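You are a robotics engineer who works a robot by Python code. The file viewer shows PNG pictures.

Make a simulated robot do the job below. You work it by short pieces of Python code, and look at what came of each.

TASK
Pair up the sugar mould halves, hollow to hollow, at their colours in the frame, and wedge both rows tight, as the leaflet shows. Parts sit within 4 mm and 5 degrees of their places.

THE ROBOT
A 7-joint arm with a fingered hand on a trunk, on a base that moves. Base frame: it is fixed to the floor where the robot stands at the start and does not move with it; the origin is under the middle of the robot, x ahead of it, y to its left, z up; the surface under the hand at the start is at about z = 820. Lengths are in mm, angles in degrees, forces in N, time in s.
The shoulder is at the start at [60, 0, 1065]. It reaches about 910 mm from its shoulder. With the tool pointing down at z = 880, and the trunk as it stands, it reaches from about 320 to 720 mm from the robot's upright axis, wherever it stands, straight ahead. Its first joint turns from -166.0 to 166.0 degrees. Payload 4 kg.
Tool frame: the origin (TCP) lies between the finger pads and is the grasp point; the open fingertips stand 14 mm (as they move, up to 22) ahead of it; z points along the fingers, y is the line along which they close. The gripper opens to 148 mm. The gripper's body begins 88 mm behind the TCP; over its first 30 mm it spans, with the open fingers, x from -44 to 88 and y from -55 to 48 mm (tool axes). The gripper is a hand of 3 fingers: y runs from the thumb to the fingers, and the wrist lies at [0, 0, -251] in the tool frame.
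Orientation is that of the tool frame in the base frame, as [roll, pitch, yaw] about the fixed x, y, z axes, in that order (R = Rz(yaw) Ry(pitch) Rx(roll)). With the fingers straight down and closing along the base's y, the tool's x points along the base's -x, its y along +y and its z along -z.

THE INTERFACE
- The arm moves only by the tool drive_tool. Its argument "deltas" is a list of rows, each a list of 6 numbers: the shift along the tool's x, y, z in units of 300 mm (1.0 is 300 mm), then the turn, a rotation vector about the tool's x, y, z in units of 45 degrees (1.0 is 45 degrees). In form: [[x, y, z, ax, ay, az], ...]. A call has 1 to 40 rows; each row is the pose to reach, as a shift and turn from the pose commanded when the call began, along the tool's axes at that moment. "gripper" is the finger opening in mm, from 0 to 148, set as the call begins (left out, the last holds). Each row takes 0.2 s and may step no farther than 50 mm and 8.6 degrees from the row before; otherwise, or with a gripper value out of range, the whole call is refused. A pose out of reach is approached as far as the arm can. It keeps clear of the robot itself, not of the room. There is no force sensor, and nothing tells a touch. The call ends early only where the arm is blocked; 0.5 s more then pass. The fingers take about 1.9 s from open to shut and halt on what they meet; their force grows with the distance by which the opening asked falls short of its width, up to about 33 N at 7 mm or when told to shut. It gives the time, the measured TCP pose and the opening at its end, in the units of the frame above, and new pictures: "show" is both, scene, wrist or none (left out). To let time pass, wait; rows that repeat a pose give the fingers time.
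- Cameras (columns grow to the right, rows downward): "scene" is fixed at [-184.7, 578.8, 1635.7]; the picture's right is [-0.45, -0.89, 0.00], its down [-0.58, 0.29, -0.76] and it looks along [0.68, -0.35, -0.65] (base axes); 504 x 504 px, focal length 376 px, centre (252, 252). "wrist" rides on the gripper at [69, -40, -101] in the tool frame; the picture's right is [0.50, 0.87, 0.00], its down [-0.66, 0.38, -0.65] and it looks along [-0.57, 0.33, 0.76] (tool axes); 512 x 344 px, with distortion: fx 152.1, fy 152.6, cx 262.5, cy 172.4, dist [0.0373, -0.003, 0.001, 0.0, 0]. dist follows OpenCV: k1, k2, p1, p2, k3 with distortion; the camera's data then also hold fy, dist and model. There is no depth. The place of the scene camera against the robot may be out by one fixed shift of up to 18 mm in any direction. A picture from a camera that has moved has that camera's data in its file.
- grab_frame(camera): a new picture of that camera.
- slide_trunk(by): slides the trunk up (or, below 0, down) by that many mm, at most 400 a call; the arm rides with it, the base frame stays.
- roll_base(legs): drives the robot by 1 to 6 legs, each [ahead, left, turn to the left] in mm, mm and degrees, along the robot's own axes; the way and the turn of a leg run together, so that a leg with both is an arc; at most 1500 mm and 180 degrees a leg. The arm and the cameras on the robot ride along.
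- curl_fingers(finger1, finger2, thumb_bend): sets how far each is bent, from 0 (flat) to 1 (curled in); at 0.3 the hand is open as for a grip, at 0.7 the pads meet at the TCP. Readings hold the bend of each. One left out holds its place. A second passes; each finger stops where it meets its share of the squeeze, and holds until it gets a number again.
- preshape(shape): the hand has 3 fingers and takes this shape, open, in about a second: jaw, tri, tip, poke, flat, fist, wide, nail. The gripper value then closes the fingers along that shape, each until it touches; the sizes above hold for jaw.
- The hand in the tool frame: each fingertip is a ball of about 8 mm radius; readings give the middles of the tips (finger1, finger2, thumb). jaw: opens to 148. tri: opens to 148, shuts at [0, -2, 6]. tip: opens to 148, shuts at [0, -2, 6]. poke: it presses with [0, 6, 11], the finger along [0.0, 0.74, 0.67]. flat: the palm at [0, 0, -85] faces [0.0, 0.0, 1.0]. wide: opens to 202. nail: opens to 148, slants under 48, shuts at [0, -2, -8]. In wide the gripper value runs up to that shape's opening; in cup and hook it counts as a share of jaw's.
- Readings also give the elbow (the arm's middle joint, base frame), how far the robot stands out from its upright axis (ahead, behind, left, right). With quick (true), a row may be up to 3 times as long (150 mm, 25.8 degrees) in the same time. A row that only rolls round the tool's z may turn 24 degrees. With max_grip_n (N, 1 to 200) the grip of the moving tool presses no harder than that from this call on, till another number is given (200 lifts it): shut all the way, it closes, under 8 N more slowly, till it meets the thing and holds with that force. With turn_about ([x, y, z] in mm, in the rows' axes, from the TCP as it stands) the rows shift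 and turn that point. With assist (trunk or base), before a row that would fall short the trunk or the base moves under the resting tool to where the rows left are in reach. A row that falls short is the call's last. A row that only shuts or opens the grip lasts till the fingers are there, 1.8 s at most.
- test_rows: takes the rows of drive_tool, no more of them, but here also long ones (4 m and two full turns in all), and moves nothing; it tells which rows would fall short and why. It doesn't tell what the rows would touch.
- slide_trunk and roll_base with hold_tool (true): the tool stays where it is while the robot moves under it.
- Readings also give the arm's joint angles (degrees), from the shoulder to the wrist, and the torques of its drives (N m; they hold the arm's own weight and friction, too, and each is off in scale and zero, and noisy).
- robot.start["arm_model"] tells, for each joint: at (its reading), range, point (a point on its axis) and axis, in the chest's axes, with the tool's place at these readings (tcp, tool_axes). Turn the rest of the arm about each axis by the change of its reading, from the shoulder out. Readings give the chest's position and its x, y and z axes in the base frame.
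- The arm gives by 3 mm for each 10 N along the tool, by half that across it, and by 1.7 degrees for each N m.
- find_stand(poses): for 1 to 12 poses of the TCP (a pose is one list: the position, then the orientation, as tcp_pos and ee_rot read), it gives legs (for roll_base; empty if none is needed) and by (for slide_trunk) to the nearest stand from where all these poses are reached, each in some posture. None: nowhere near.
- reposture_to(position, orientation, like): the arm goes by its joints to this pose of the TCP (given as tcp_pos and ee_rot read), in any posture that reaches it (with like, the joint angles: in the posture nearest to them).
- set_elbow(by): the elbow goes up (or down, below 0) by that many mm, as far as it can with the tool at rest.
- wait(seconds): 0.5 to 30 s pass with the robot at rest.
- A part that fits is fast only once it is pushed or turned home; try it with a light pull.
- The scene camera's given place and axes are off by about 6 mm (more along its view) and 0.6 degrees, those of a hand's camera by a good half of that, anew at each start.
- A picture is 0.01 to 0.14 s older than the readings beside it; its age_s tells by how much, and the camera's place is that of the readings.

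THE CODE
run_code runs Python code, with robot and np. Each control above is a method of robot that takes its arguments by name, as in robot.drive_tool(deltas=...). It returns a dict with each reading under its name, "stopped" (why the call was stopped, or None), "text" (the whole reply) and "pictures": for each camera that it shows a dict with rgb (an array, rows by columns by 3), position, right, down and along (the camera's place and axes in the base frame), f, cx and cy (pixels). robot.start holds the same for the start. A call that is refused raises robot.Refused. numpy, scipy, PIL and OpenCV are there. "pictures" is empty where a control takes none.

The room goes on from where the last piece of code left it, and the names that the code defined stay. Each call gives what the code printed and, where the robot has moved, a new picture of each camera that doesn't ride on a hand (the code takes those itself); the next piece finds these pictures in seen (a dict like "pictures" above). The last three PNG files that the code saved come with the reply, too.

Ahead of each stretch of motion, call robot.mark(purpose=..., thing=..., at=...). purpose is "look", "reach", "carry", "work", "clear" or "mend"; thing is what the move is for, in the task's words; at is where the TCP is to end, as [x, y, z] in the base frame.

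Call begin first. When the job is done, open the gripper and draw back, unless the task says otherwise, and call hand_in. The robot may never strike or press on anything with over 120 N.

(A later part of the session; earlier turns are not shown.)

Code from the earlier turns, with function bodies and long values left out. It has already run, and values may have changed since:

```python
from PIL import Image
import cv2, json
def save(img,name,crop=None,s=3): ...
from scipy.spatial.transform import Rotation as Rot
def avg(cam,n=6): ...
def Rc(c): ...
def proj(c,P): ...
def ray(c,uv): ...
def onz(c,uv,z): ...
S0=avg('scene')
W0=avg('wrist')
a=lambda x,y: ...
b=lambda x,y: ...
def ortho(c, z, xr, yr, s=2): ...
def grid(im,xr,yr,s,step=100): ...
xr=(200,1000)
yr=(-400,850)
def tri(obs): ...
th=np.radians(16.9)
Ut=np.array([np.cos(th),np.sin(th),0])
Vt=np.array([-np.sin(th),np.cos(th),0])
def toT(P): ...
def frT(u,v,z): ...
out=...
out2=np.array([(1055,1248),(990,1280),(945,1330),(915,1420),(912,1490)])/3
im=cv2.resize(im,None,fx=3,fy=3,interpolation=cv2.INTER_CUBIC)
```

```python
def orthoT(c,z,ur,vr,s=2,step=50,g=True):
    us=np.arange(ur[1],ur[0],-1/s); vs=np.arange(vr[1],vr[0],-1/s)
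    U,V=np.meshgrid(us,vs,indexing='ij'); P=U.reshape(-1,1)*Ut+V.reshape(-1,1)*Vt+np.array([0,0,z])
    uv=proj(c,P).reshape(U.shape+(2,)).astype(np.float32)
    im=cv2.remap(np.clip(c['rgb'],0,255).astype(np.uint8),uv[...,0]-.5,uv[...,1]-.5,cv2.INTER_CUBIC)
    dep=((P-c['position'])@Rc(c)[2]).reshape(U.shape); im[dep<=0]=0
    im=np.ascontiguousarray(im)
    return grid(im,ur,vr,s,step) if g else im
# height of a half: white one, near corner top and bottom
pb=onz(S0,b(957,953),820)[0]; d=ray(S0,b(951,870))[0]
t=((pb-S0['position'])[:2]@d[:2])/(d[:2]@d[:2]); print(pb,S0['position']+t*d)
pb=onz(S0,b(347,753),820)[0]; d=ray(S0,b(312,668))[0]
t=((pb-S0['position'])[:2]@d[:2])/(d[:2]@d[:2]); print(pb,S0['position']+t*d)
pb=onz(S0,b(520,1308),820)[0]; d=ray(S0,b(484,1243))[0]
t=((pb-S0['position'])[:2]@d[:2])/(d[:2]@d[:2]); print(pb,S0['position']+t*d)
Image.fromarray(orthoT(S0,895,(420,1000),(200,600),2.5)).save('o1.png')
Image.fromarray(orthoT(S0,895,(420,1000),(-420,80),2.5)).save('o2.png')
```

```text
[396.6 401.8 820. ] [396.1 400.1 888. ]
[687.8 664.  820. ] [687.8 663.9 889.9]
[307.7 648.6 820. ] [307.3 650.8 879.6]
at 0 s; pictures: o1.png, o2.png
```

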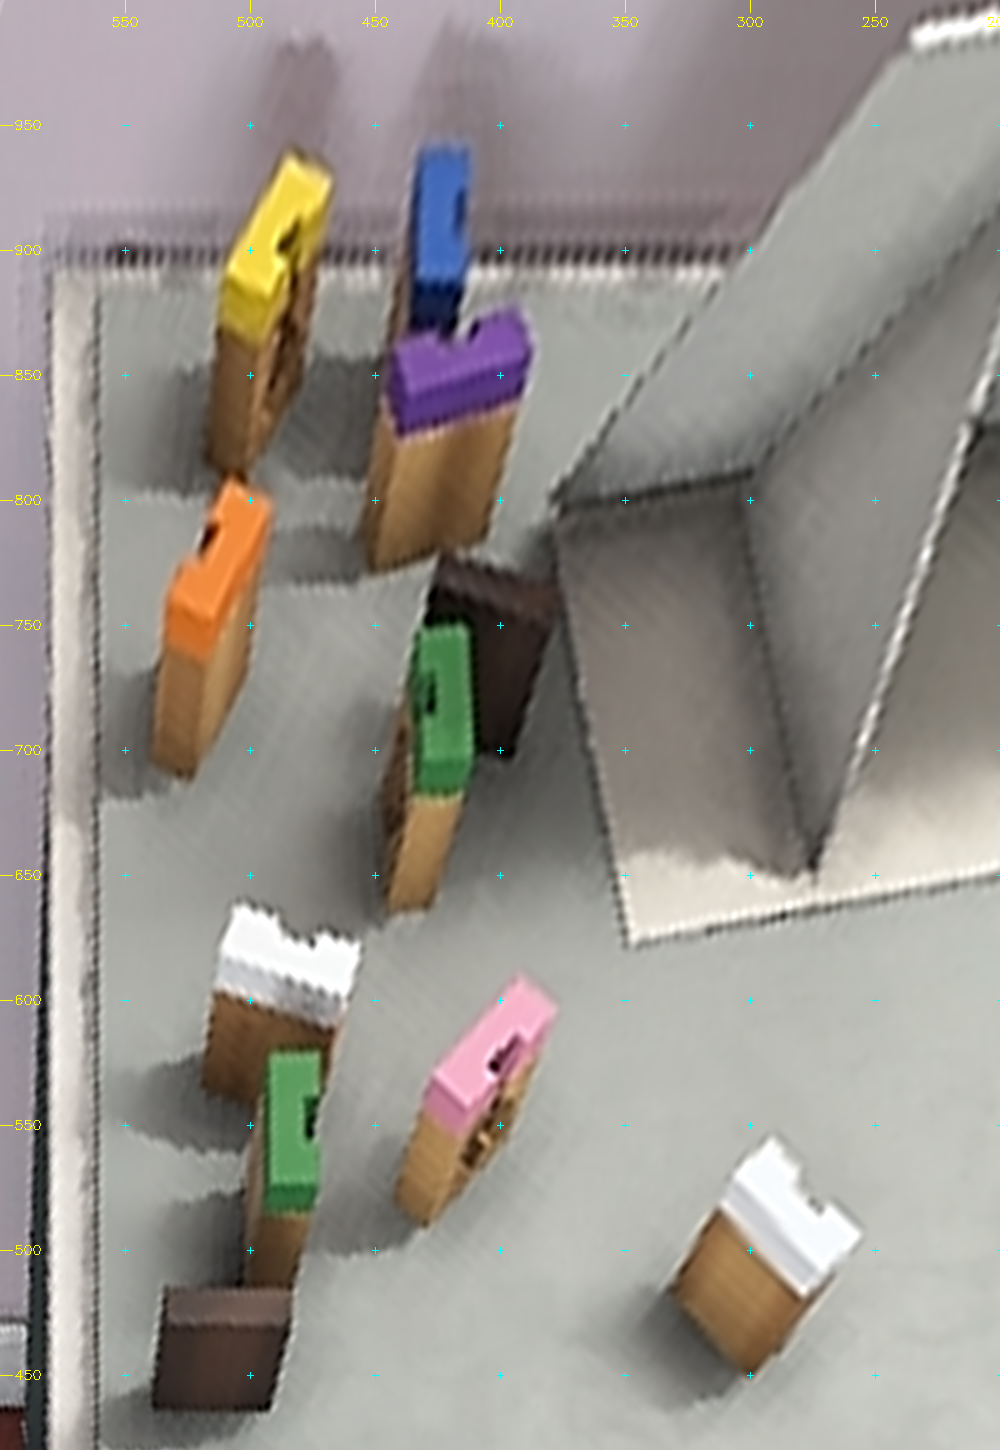

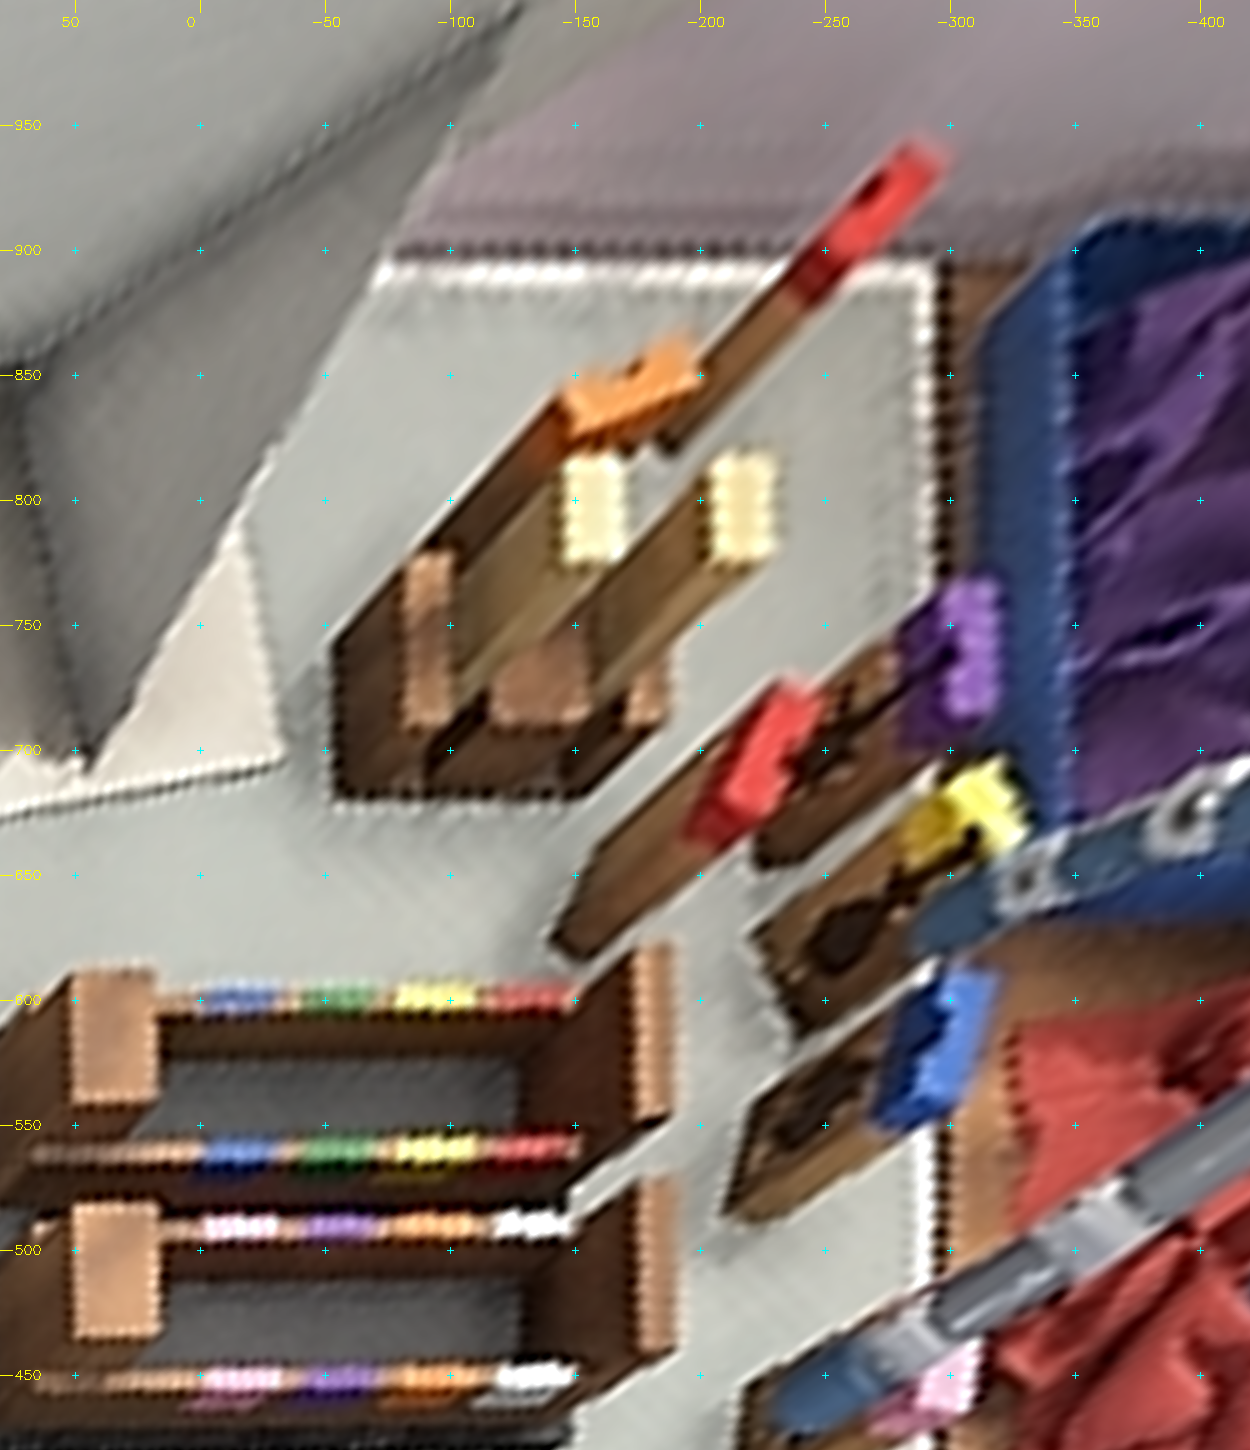

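```python
def Rt(r): return Rot.from_euler('xyz',r['ee_rot'],degrees=True).as_matrix()
st=robot.start; P0=np.array(st['tcp_pos']); R0=Rt(st)
s=10; x0,y0=295,120
im=cv2.resize(np.clip(S0['rgb'],0,255).astype(np.uint8)[y0:y0+135,x0:x0+115],None,fx=s,fy=s,interpolation=cv2.INTER_CUBIC)
def mark(P,col,txt=''):
    p=(proj(S0,P)[0]-[x0,y0])*s; cv2.circle(im,(int(p[0]),int(p[1])),4,col,-1); cv2.putText(im,txt,(int(p[0])+5,int(p[1])),0,.5,col,1)
for t in st['fingertips']: mark(P0+R0@np.array(t),(255,255,0))
for z in (0,-50,-88,-136,-200): mark(P0+R0@np.array([0,0,z]),(255,0,0),str(z))
mark(P0+R0@np.array([69,-40,-101]),(0,255,0))
for r_ in (40,60,80):
  for z in (-20,-40,-60,-80,-100): mark(P0+R0@np.array([-.866*r_,.5*r_,z]),(0,255,255),f'{r_},{z}' if r_==80 or z==-20 else '')
Image.fromarray(im).save('a.png')
print(robot.test_rows(deltas=[[0,0,0.1,0,0,0]]))
```

```text
{'stopped': None, 'text': 'every row is in reach\nfingertips at the last pose, as now bent (base frame): [[315.0, 72.0, 1063.0], [457.0, 72.0, 1063.0], [386.0, -51.0, 1063.0]]', 'every row is in reach': '', 'fingertips at the last pose, as now bent (base frame)': [[315.0, 72.0, 1063.0], [457.0, 72.0, 1063.0], [386.0, -51.0, 1063.0]], 'pictures': {}}
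at 0 s; pictures: scene, a.png
```

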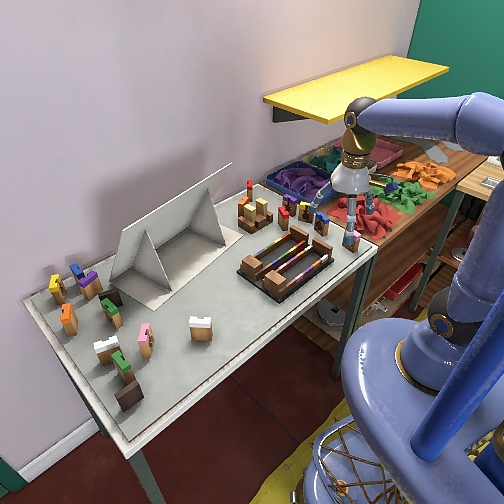

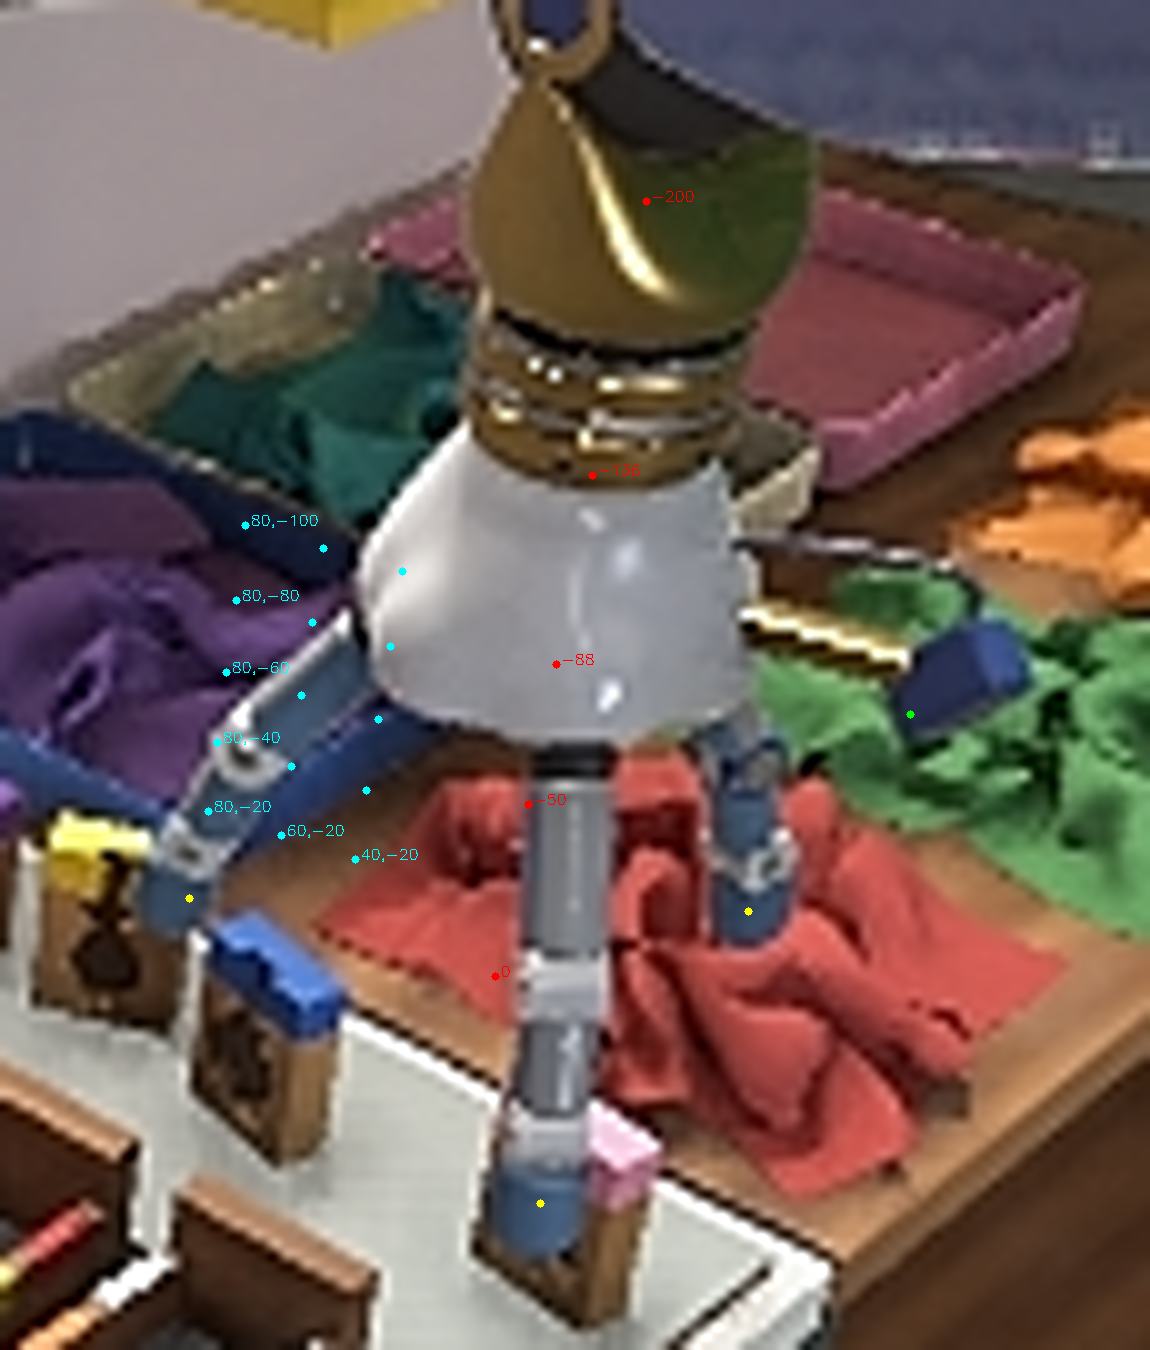

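```python
RT=np.stack([Ut,Vt,[0,0,1]],1)   # table axes in base
def Rtool(psi,tilt=0,tdir=0):
    """psi: heading of tool x in table frame; fingers lean by tilt toward table heading tdir"""
    p=np.radians(psi); x=np.array([np.cos(p),np.sin(p),0]); z=np.array([0,0,-1.]); R=np.stack([x,np.cross(z,x),z],1)
    t=np.radians(tdir); ax=np.array([np.sin(t),-np.cos(t),0])
    return RT@Rot.from_rotvec(ax*np.radians(tilt)).as_matrix()@R
FD=[np.array([.866,.5,0]),np.array([-.866,.5,0]),np.array([0,-1.,0])]
def finger_pts(bend):
    s=(bend-.3)/.4; A=np.radians(np.array([33,21,3])+s*np.array([-37,-52,-51]))
    pts=[np.array([40,-86.])]
    for L,a_ in zip((55,30,17),A): pts.append(pts[-1]+L*np.array([np.sin(a_),np.cos(a_)]))
    return np.array(pts)
def hand_spheres(bends,fingers_only=False):
    S=[]
    for d,bn in zip(FD,bends):
        p=finger_pts(bn)
        for i,(n,rad) in enumerate(((7,11),(4,10),(3,9))):
            for k in range(n):
                q=p[i]+(p[i+1]-p[i])*k/n; S.append([*(d*q[0]+[0,0,q[1]]),rad])
        S.append([*(d*p[3][0]+[0,0,p[3][1]]),8])
    if fingers_only: return np.array(S)
    for a_ in np.arange(0,360,30): S.append([33*np.cos(np.radians(a_)),33*np.sin(np.radians(a_)),-103,19])
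    S+=[[0,0,-125,42],[0,0,-160,40],[0,0,-200,46],[0,0,-251,52],[74,-43,-110,20],[50,-29,-120,15]]
    return np.array(S)
def mkbox(c,half,R): return (np.array(c,float),np.array(half,float),np.array(R,float))
def RzT(a): return RT@Rot.from_euler('z',a,degrees=True).as_matrix()
def boxdist(B,P):
    q=np.abs((P-B[0])@B[2])-B[1]; return np.linalg.norm(np.maximum(q,0),axis=-1)+np.minimum(q.max(-1),0)
BL=np.array([745,598,822.]);BR=np.array([939,221,822.]);TR=np.array([796.6,148.7,1091]);TL=TR+BL-BR
ex=(BL-BR)/np.linalg.norm(BL-BR); ey=TR-BR; ey-=ex*(ey@ex); Hh=np.linalg.norm(ey); ey/=Hh; en=np.cross(ex,ey)
print(en,Hh,toT(np.array([BL,BR,TR,TL])),proj(S0,[BL,TL,TR]),b(448,660),b(515,403),b(1058,66))
ENV={'wall':mkbox(frT(1036,0,1000),[50,2000,1000],RT),'table':mkbox(frT(691,95,800),[293,481,20],RT),
 'board':mkbox((BL+TR)/2,[213,Hh/2+2,4],np.stack([ex,ey,en],1)),
 'shelf':mkbox(frT(830,-800,1140),[160,410,50],RT)}
def clearance(P,R,bends,env=None,extra=None):
    S=hand_spheres(bends)
    if extra is not None: S=np.vstack([S,extra])
    C=P+S[:,:3]@R.T
    return {k:float((boxdist(B,C)-S[:,3]).min()) for k,B in (env or ENV).items()}
CAMp=R0.T@(W0['position']-P0); CAMR=Rc(W0)@R0
print(CAMp,CAMR*100)
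CAMp=np.array([69,-40,-101.])
def camat(P,R):
    c={k:W0[k] for k in ('f','fy','cx','cy','dist')}; M=CAMR@R.T
    c.update(position=P+R@CAMp,right=M[0],down=M[1],along=M[2]); return c
def occl(campos,Pts,C,rad):
    d=Pts-campos; L=np.linalg.norm(d,axis=1); d=d/L[:,None]; w=C-campos; t=d@w.T
    return ((np.sum(w*w,1)[None]-t*t<rad[None]**2)&(t>0)&(t<L[:,None])).any(1)
def boardres(P,R,bends,n=(22,16)):
    g=np.array([BR+ex*a_+ey*b_ for b_ in np.linspace(Hh-15,15,n[1]) for a_ in np.linspace(15,409,n[0])])
    c=camat(P,R); uv=proj(c,g); J=np.linalg.norm(proj(c,g+ey)-uv,axis=1)
    S=hand_spheres(bends)[:-5]; o=occl(c['position'],g,P+S[:,:3]@R.T,S[:,3])
    ok=(uv[:,0]>0)&(uv[:,0]<512)&(uv[:,1]>0)&(uv[:,1]<290)&~o&((g-c['position'])@c['along']>0)
    return (J*ok).reshape(n[1],n[0])
best=[]
for bends in ((.3,.3,.3),(.69,.69,.33)):
  res=[]
  for psi in (-110,-80,-50,-20,10,40,70):
   for tilt in (0,10,20,30):
    R=Rtool(psi,tilt,10)
    for u in range(800,941,20):
     for z in range(980,1161,20):
      P=frT(u,140,z); cl=clearance(P,R,bends)
      if min(cl.values())<22: continue
      w=toT(P-251*R[:,2])[0]
      if np.linalg.norm(w-[205,100,1140])>645: continue
      J=boardres(P,R,bends); res.append((round(float(np.minimum(J,.6).mean()),3),round(float((J>0).mean()),2),psi,tilt,u,z,round(min(cl.values()))))
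  res.sort(reverse=True); print(bends,res[:8])
```

```text
[0.8 0.4 0.5] 312.8342925774133 [[ 886.7  355.6  822. ]
 [ 962.7  -61.5  822. ]
 [ 805.4  -89.3 1091. ]
 [ 729.4  327.8 1091. ]] [[108.6 280.4]
 [123.2 228.5]
 [231.8 161.9]] (109.6, 282.0) (123.0, 230.6) (231.6, 163.2)
[  67.4  -40.1 -103. ] [[ 49.8  86.7   0.1]
 [-65.6  37.8 -65.4]
 [-56.7  32.5  75.7]]
(0.3, 0.3, 0.3) [(0.505, 0.91, -20, 0, 800, 1080, 28), (0.49, 0.91, -20, 0, 800, 1100, 33), (0.471, 0.91, -20, 0, 800, 1120, 40), (0.417, 0.88, -20, 10, 800, 1080, 28), (0.395, 0.96, -50, 10, 820, 1140, 24), (0.394, 0.88, -20, 10, 800, 1100, 31), (0.392, 0.98, 10, 10, 820, 1140, 24), (0.39, 0.93, 10, 10, 800, 1120, 23)]
(0.69, 0.69, 0.33) [(0.416, 0.88, -50, 10, 860, 1080, 43), (0.415, 0.92, -50, 10, 840, 1100, 37), (0.413, 0.88, -50, 10, 840, 1080, 26), (0.412, 0.84, -50, 10, 860, 1060, 33), (0.405, 0.94, -50, 10, 840, 1120, 49), (0.401, 0.79, -50, 10, 860, 1040, 23), (0.396, 0.92, -50, 10, 820, 1120, 34), (0.389, 0.95, -50, 10, 840, 1140, 62)]
at 0 s; pictures: none, as the robot has not moved
```

```python
def q2pose(q):
    return frT(*q[:3]),Rtool(q[3],np.hypot(q[4],q[5]),np.degrees(np.arctan2(q[5],q[4])))
def pose2q(P,R,psi_near):
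    Rl=RT.T@R; z=Rl[:,2]; t=np.degrees(np.arccos(np.clip(-z[2],-1,1))); td=np.arctan2(z[1],z[0])
    ax=np.array([np.sin(td),-np.cos(td),0]); x=Rot.from_rotvec(-ax*np.radians(t)).apply(Rl[:,0])
    psi=np.degrees(np.arctan2(x[1],x[0])); psi=psi_near+(psi-psi_near+180)%360-180
    return np.array([*toT(P)[0],psi,t*np.cos(td),t*np.sin(td)])
LOG=[]; PICS=[]
class St: pass
G=St(); G.q=pose2q(P0,R0,163); G.r=robot.start
def note(r,tag=''):
    G.r=r; LOG.append((tag,{k:v for k,v in r.items() if k!='pictures'}))
    G.m=pose2q(np.array(r['tcp_pos']),Rt(r),G.q[3])
    print(tag,'t',r['time_s'],'stop',r['stopped'],'meas',G.m,'err',G.m-G.q,'q',r['joint angles'],'chest z',r['chest position'][2])
def shot(tag,n=4):
    ps=[robot.grab_frame(camera='wrist') for _ in range(n)]
    p=dict(ps[-1]['pictures']['wrist']); p['rgb']=np.mean([q['pictures']['wrist']['rgb'].astype(np.float32) for q in ps],0)
    p.update(tag=tag,P=np.array(G.r['tcp_pos']),R=Rt(G.r),tips=np.array(G.r['fingertips']),bend=G.r['bend'],q=G.q.copy())
    PICS.append(p); return p
W0.update(tag='start',P=P0,R=R0,tips=np.array(st['fingertips']),bend=st['bend'],q=G.q.copy()); PICS.append(W0)
def dense(q0,way):
    """way: list of (q, blend radius). Corners are rounded."""
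    Q=[np.array(q0,float)]+[np.array(w[0],float) for w in way]; rad=[0]+[w[1] for w in way]
    L=[max(np.linalg.norm(Q[i+1][:3]-Q[i][:3]),1e-6) for i in range(len(Q)-1)]
    out=[Q[0]]
    def line(a_,b_): out.extend(a_+(b_-a_)*t for t in np.linspace(0,1,400)[1:])
    for i in range(1,len(Q)-1):
        fa=min(rad[i]/L[i-1],1. if i==1 else .5); fb=min(rad[i]/L[i],1. if i==len(Q)-2 else .5)
        A=Q[i]+(Q[i-1]-Q[i])*fa; B=Q[i]+(Q[i+1]-Q[i])*fb
        line(out[-1],A); out.extend((1-t)**2*A+2*t*(1-t)*Q[i]+t*t*B for t in np.linspace(0,1,400)[1:])
    line(out[-1],Q[-1]); return np.array(out)
def sample(D,v0=15,v1=12,vmax=46,wmax=8.,acc=.55):
    ds=np.linalg.norm(np.diff(D[:,:3],axis=0),axis=1); da=np.linalg.norm(np.diff(D[:,3:],axis=0),axis=1)
    s=np.cumsum(ds)-ds/2; v=np.minimum(vmax,np.minimum(v0+acc*s,v1+acc*(ds.sum()-s)))
    T=np.r_[0,np.cumsum(np.maximum(ds/v,da/wmax)+1e-9)]; n=max(1,int(np.ceil(T[-1])))
    return np.stack([np.interp(np.linspace(0,T[-1],n+1)[1:],T,D[:,k]) for k in range(6)],1)
def rows_of(Qs,q0):
    Pa,Ra=q2pose(q0); rows=[]; prev=np.zeros(3)
    for q in Qs:
        P,R=q2pose(q); rv=Rot.from_matrix(Ra.T@R).as_rotvec(); n=np.linalg.norm(rv)
        if n>1e-6:
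            alt=rv/n*(n-2*np.pi)
            if np.linalg.norm(alt-prev)<np.linalg.norm(rv-prev): rv=alt
        prev=rv; rows.append([*(Ra.T@(P-Pa)/300),*(np.degrees(rv)/45)])
    return [[float(x) for x in r_] for r_ in rows]
def plan(way,bends=None,env=None,extra=None,q0=None,test=True,**k):
    q0=G.q if q0 is None else q0
    Qs=sample(dense(q0,way),**k); bends=G.r['bend'] if bends is None else bends; worst={}
    for q in np.vstack([Qs,(Qs+np.vstack([q0,Qs[:-1]]))/2]):
        for n_,d_ in clearance(*q2pose(q),bends,env,extra).items(): worst[n_]=min(worst.get(n_,1e9),d_)
    print(len(Qs),'rows; clear',{n_:round(d_,1) for n_,d_ in sorted(worst.items(),key=lambda x:x[1])[:5]})
    if test: print(robot.test_rows(deltas=rows_of(Qs[:40],G.q))['text'].split('\nfingertips')[0])
    return Qs
def go(Qs,tag='',**k):
    for i in range(0,len(Qs),40):
        r=robot.drive_tool(deltas=rows_of(Qs[i:i+40],G.q),**k); G.q=np.array(Qs[i:i+40][-1]); note(r,tag)
        if r['stopped']: print(r['text']); raise RuntimeError('stopped')
    return r
def mk(purpose,thing,q): robot.mark(purpose=purpose,thing=thing,at=[round(float(x),1) for x in frT(*q[:3])])
def resync(r,tag):
    G.q=pose2q(np.array(r['tcp_pos']),Rt(r),G.q[3]); note(r,tag); x,y,h=r['robot x, y, heading']; print('base',toT([x,y,0])[0][:2],h)
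qlook=np.array([802,150,1100,-20,0,0.])
mk('look','leaflet',qlook)
resync(robot.slide_trunk(by=70),'trunk'); shot('up')
d=frT(135,280,0)[:2]-np.array([3.7,-1]); h=np.radians(16.9)
M=np.array([[np.sin(h),-(1-np.cos(h))],[1-np.cos(h),np.sin(h)]])/h; leg=np.linalg.solve(M,d); print(leg)
resync(robot.roll_base(legs=[[float(leg[0]),float(leg[1]),16.9]]),'roll'); p=shot('standL')
print(G.r['text'])
for p in PICS: print(p['R'].T@(p['position']-p['P']))
save(p['rgb'],'w.png',s=2.5)
```

```text
trunk t 1.4 stop None meas [ 378.6  -81.9 1169.9  163.1   -0.    -0. ] err [0. 0. 0. 0. 0. 0.] q [-2.6, -5.0, 2.8, 111.1, 0.2, 74.0, -84.7] chest z 1136.4
base [ 3.2 -2. ] -0.0
[ 89.2 299.4]
roll t 3.7 stop None meas [ 520.4  316.2 1170.3  179.3   -0.    -0. ] err [0. 0. 0. 0. 0. 0.] q [-2.6, -5.0, 2.8, 111.0, 0.2, 74.0, -84.7] chest z 1137.0
base [135.  287.9] 16.2
time_s: 3.7
tcp_pos: [406.0, 453.8, 1170.3]
ee_rot: [-180.0, 0.0, -163.8]
opening: 147.8
shape: jaw
bend: [0.3, 0.3, 0.3]
fingertips: [[71.3, 40.9, 5.7], [-70.4, 41.7, 6.5], [-0.9, -82.3, 6.6]]
joint angles: [-2.6, -5.0, 2.8, 111.0, 0.2, 74.0, -84.7]
joint torques: [0.32, -7.38, 0.22, -6.25, 0.05, 0.03, 0.04]
elbow: [110.2, 336.2, 1476.8]
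trunk travel left (down, up): [-570.0, 20.0]
robot x, y, heading: [45.5, 314.7, 16.2]
stands out: [469.0, 344.0, 338.0, 328.0]
chest position: [45.4, 315.5, 1137.0]
chest axes: [[0.9604, 0.2785, 0.0], [-0.2785, 0.9604, 0.0003], [0.0001, -0.0003, 1.0]]
[  67.4  -40.1 -103. ]
[  66.6  -39.4 -101.2]
[  66.7  -40.6 -101.6]
at 4 s; pictures: scene, w.png
```

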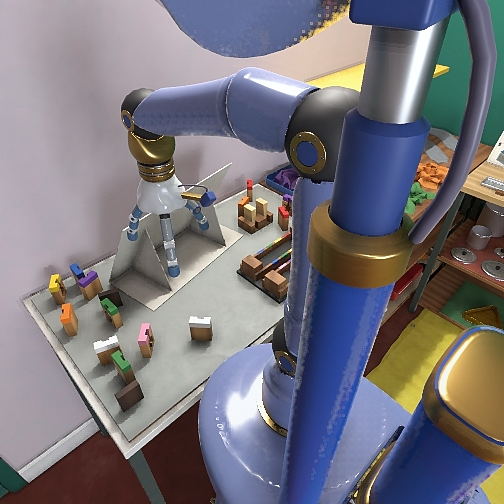

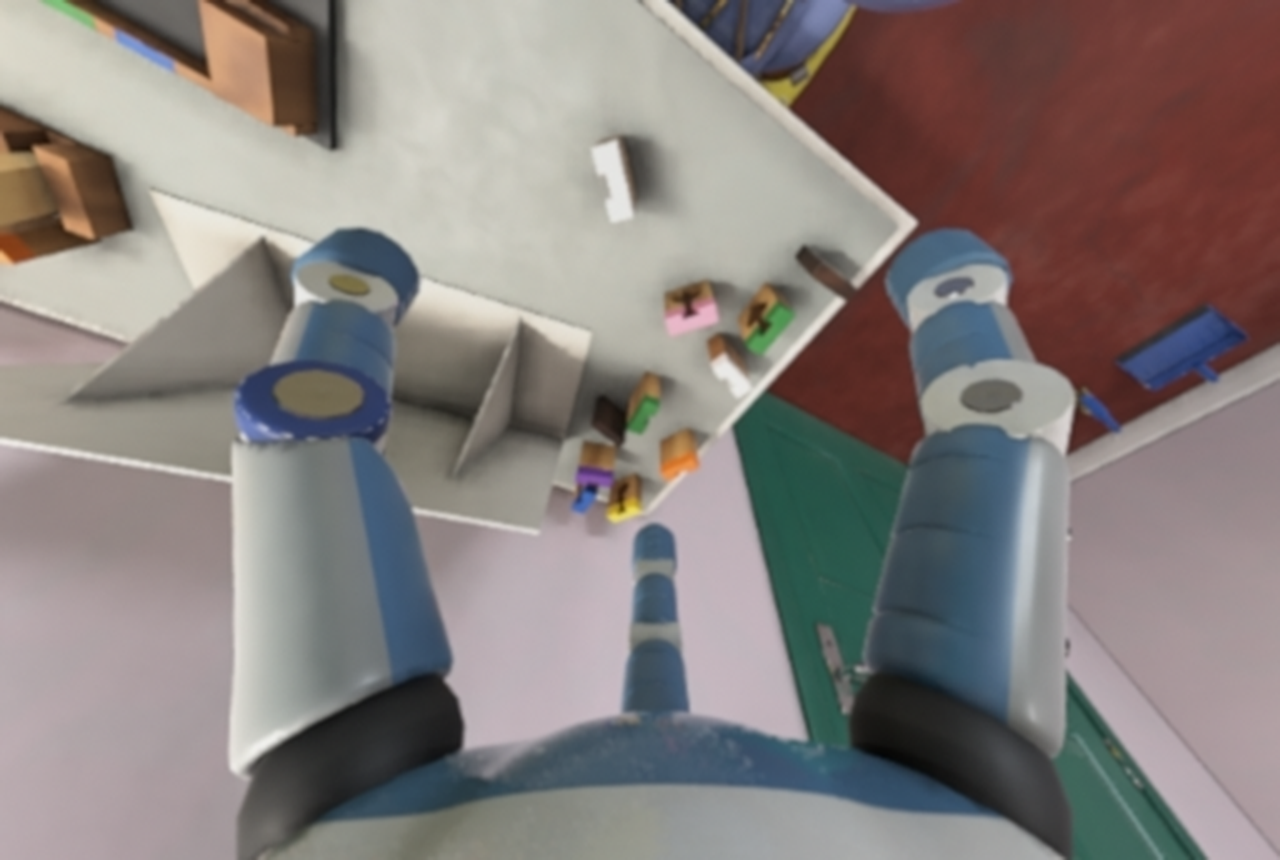

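```python
CAMp=np.array([66.9,-40,-102.])
p=PICS[-1]
print(proj(p,[BL,TL,TR,BR,frT(984,576,820),frT(398,572,820),[571,508,820],[765,131,820]])*2.5)
print(tri([(S0,b(515,403)),(p,(538/2.5,534/2.5))]),TL)
print(tri([(S0,b(12,755)),(p,(645/2.5,514/2.5))]),frT(984,576,820))
Qs=plan([(np.array([760,185,1150,20,0,0.]),40),(qlook,0)])
```

```text
[[ 567.9  443.6]
 [ 545.6  532.9]
 [-280.6  391. ]
 [ 246.9  367.8]
 [ 657.5  516. ]
 [ 932.   215.4]
 [ 595.2  337.1]
 [ 179.2  206.8]]
(array([ 615.4,  526.8, 1081.2]), [1.6, 2.0]) [ 602.6  525.7 1091. ]
(array([822.3, 850.4, 781.3]), [0.5, 0.3]) [774.1 837.2 820. ]
25 rows; clear {'board': 29.0, 'wall': 79.8, 'table': 266.9, 'shelf': 468.7}
every row is in reach
at 4 s; pictures: scene
```

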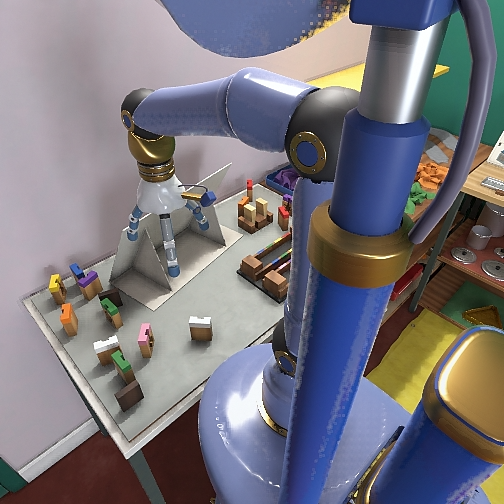

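```python
S1=avg('scene',3)
def handview(Sx,r,name,s=8):
    P=np.array(r['tcp_pos']);R=Rt(r); c=proj(Sx,P+R@np.array([0,0,-60]))[0]; x0,y0=int(max(0,c[0]-65)),int(max(0,c[1]-65))
    im=cv2.resize(np.clip(Sx['rgb'],0,255).astype(np.uint8)[y0:y0+130,x0:x0+130],None,fx=s,fy=s,interpolation=cv2.INTER_CUBIC)
    for t in list(r['fingertips'])+[[0,0,-136],[0,0,-251],CAMp]:
        W=P+R@np.array(t); p=(proj(Sx,W)[0]-[x0,y0])*s; rad=8*Sx['f']/((W-Sx['position'])@Sx['along'])*s
        cv2.circle(im,(int(p[0]),int(p[1])),int(rad),(255,255,0),1)
    Image.fromarray(im).save(name)
handview(S1,G.r,'a.png')
Image.fromarray(np.hstack([orthoT(PICS[0],820,(350,1000),(-300,620),.9,100),orthoT(PICS[-1],820,(350,1000),(-300,620),.9,100)])).save('o.png')
```

```text
noise 1.0820318145636296
at 4 s; pictures: a.png, o.png
```

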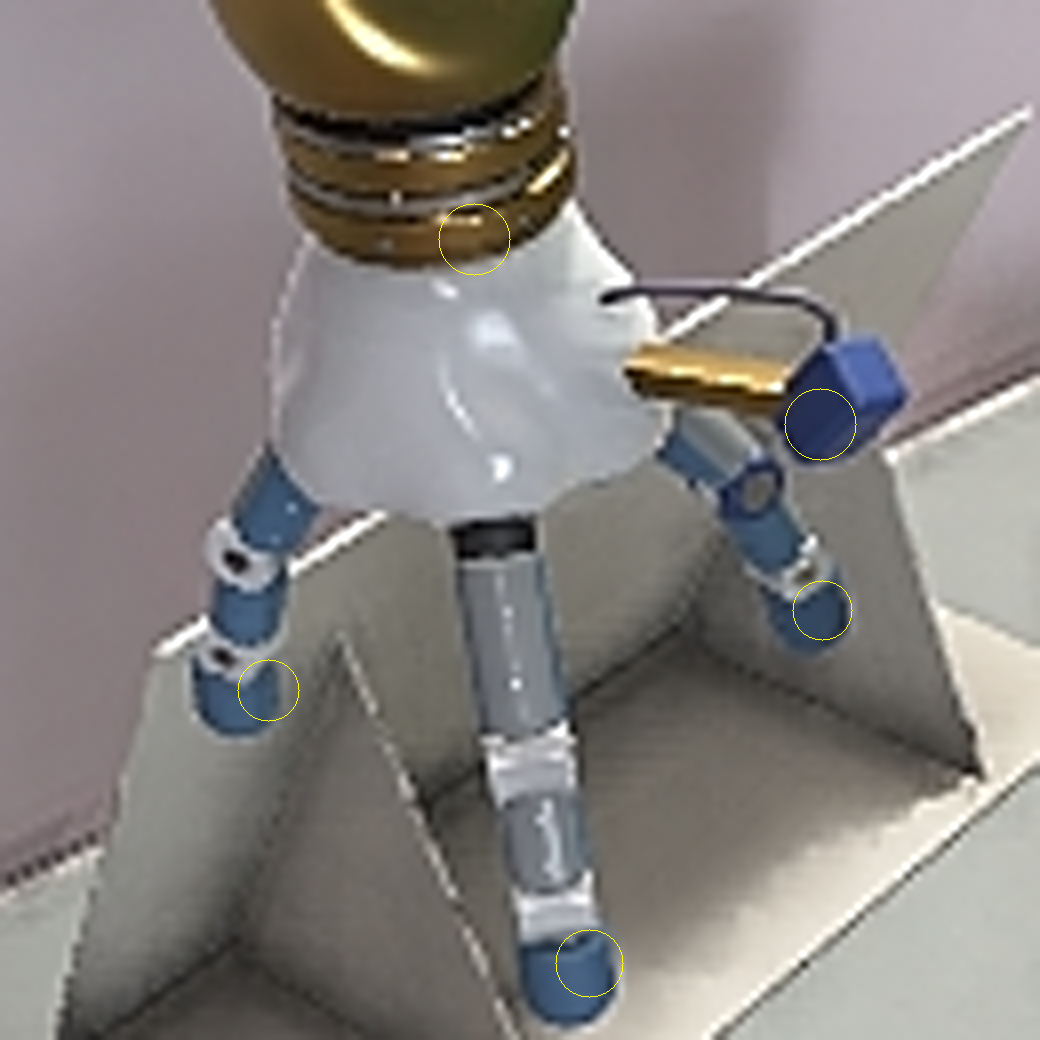

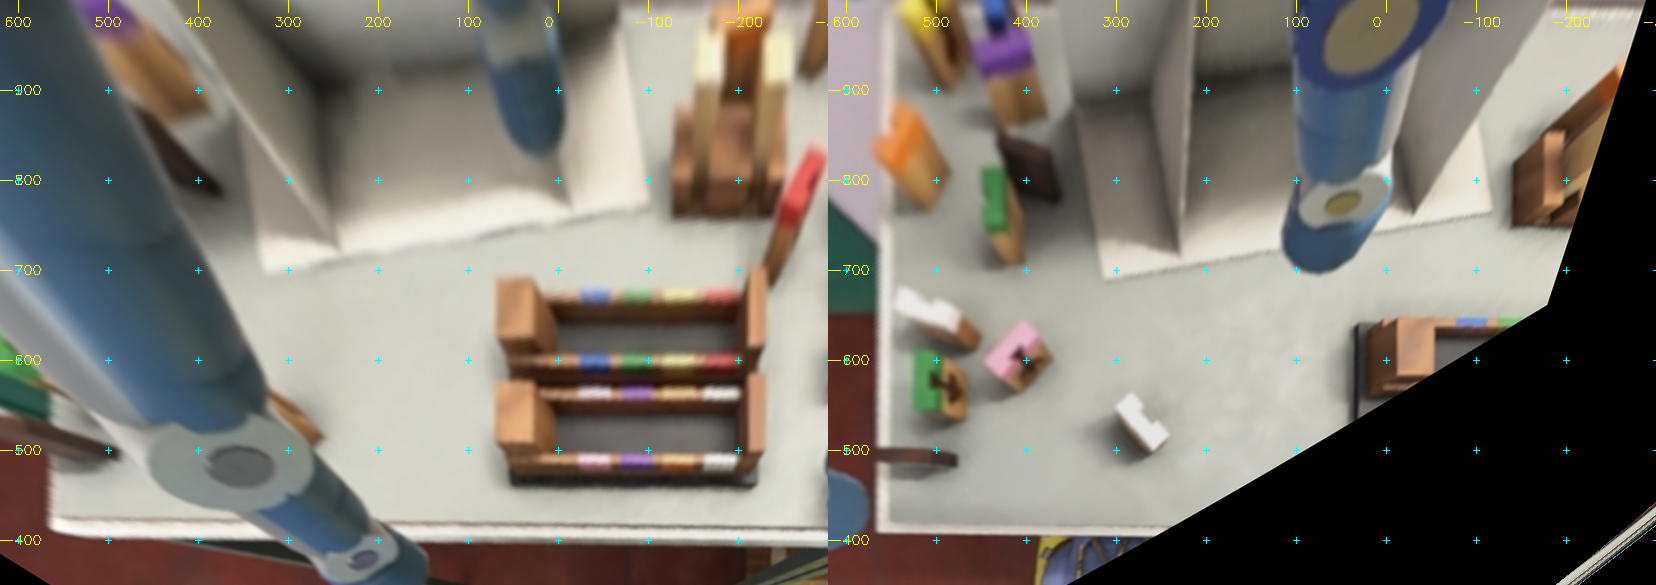

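```python
qlook=np.array([802,150,1108,-20,0,0.])
mk('look','leaflet',qlook)
Qs=plan([(np.array([760,185,1155,20,0,0.]),40),(qlook,0)],test=False)
go(Qs,'look'); p=shot('leaf',8); print(p['R'].T@(p['position']-p['P']))
save(p['rgb'],'w.png',s=3)
def boardview(p,s=3,off=0):
    A,B=np.meshgrid(np.arange(-30,455,1/s),np.arange(Hh+30,-30,-1/s))
    P=BR+A.reshape(-1,1)*ex+B.reshape(-1,1)*ey+en*off; uv=proj(p,P).reshape(A.shape+(2,)).astype(np.float32)
    return cv2.remap(np.clip(p['rgb'],0,255).astype(np.uint8),uv[...,0]-.5,uv[...,1]-.5,cv2.INTER_LANCZOS4)[:,::-1]
Image.fromarray(boardview(p)).save('o.png')
```

```text
25 rows; clear {'board': 31.5, 'wall': 79.8, 'table': 274.9, 'shelf': 468.7}
look t 9.2 stop None meas [ 801.7  149.  1108.4  -19.9   -0.     0.2] err [-0.3 -1.   0.4  0.1 -0.   0.2] q [7.9, 60.1, -21.9, 22.4, 19.2, 98.9, 93.0] chest z 1137.0
[  71.8  -40.2 -101.6]
at 9 s; pictures: scene, w.png, o.png
```

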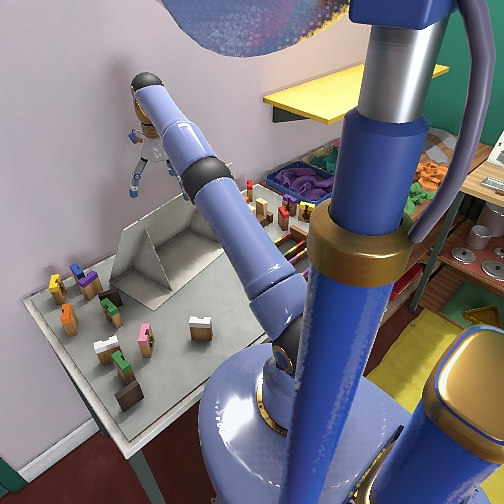

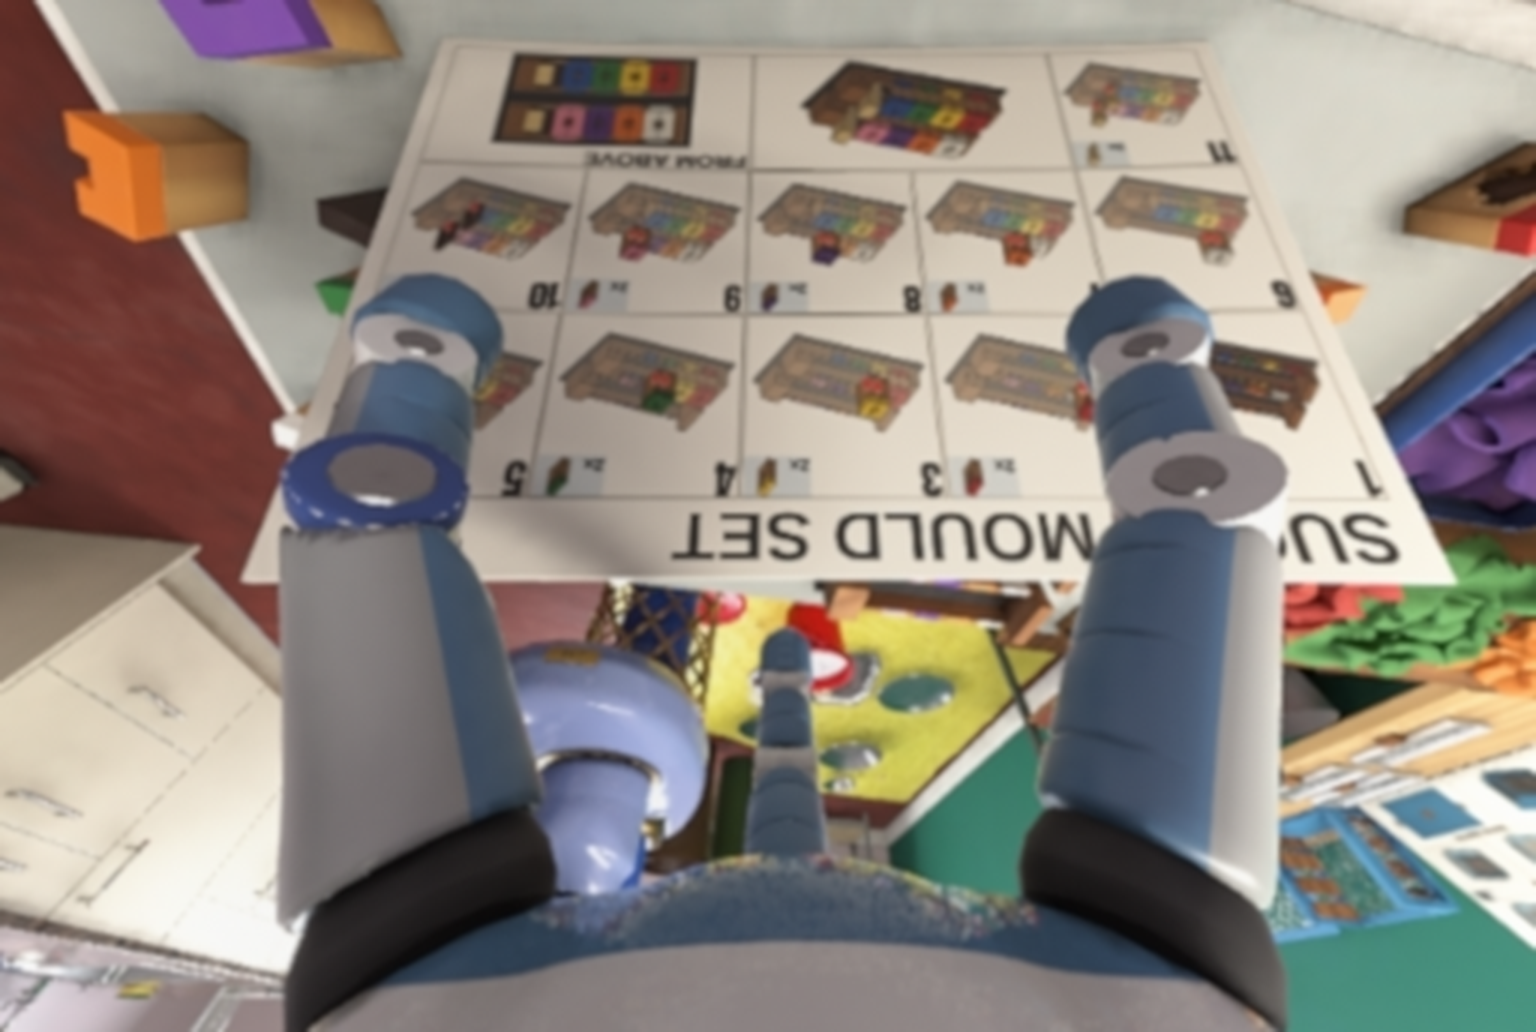

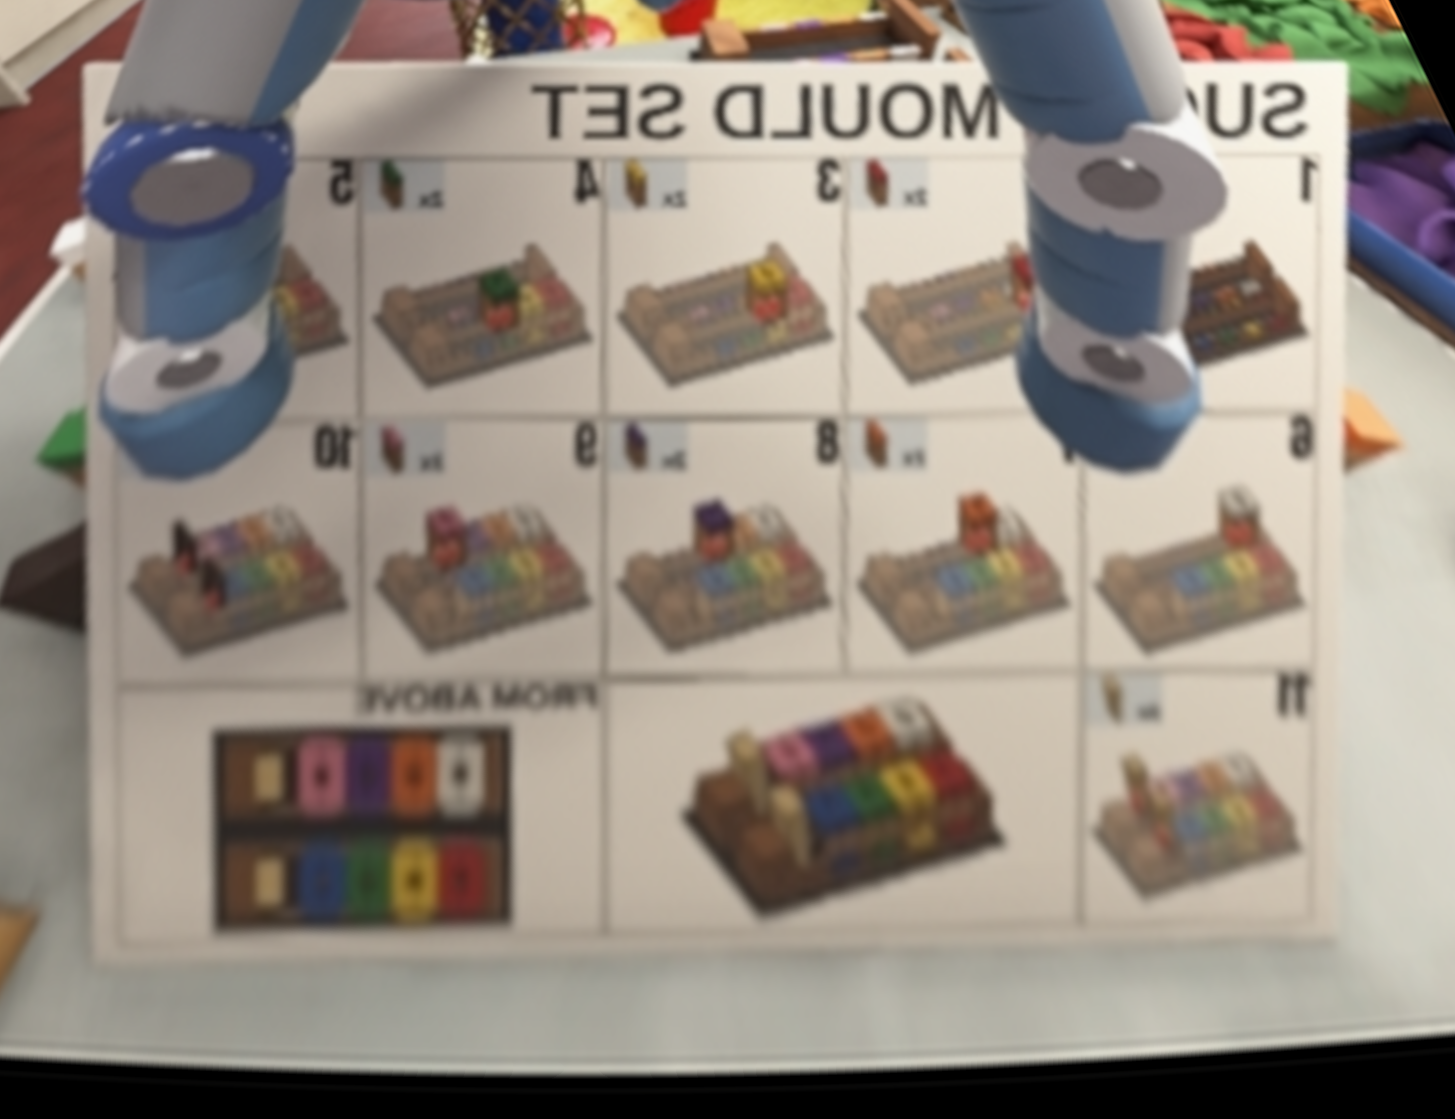

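```python
p=PICS[-1]
o=boardview(p,6)[:,::-1]
from scipy.ndimage import gaussian_filter
def sharp(im,s,k): 
    f=im.astype(float); return np.clip(f+k*(f-gaussian_filter(f,(s,s,0))),0,255).astype(np.uint8)
Image.fromarray(sharp(o[1330:1900,200:2700],10,1.2)).resize((1875,428)).save('a.png')
Image.fromarray(sharp(o[850:1350,1700:2700],8,1.2)).save('b.png')
S2=seen['scene']
im=np.hstack([orthoT(p,0,(-1200,600),(-1200,600),.45,200),orthoT(S1,0,(-1200,600),(-1200,600),.45,200)]); Image.fromarray(im).save('o.png')
```

```text
at 9 s; pictures: a.png, b.png, o.png
```

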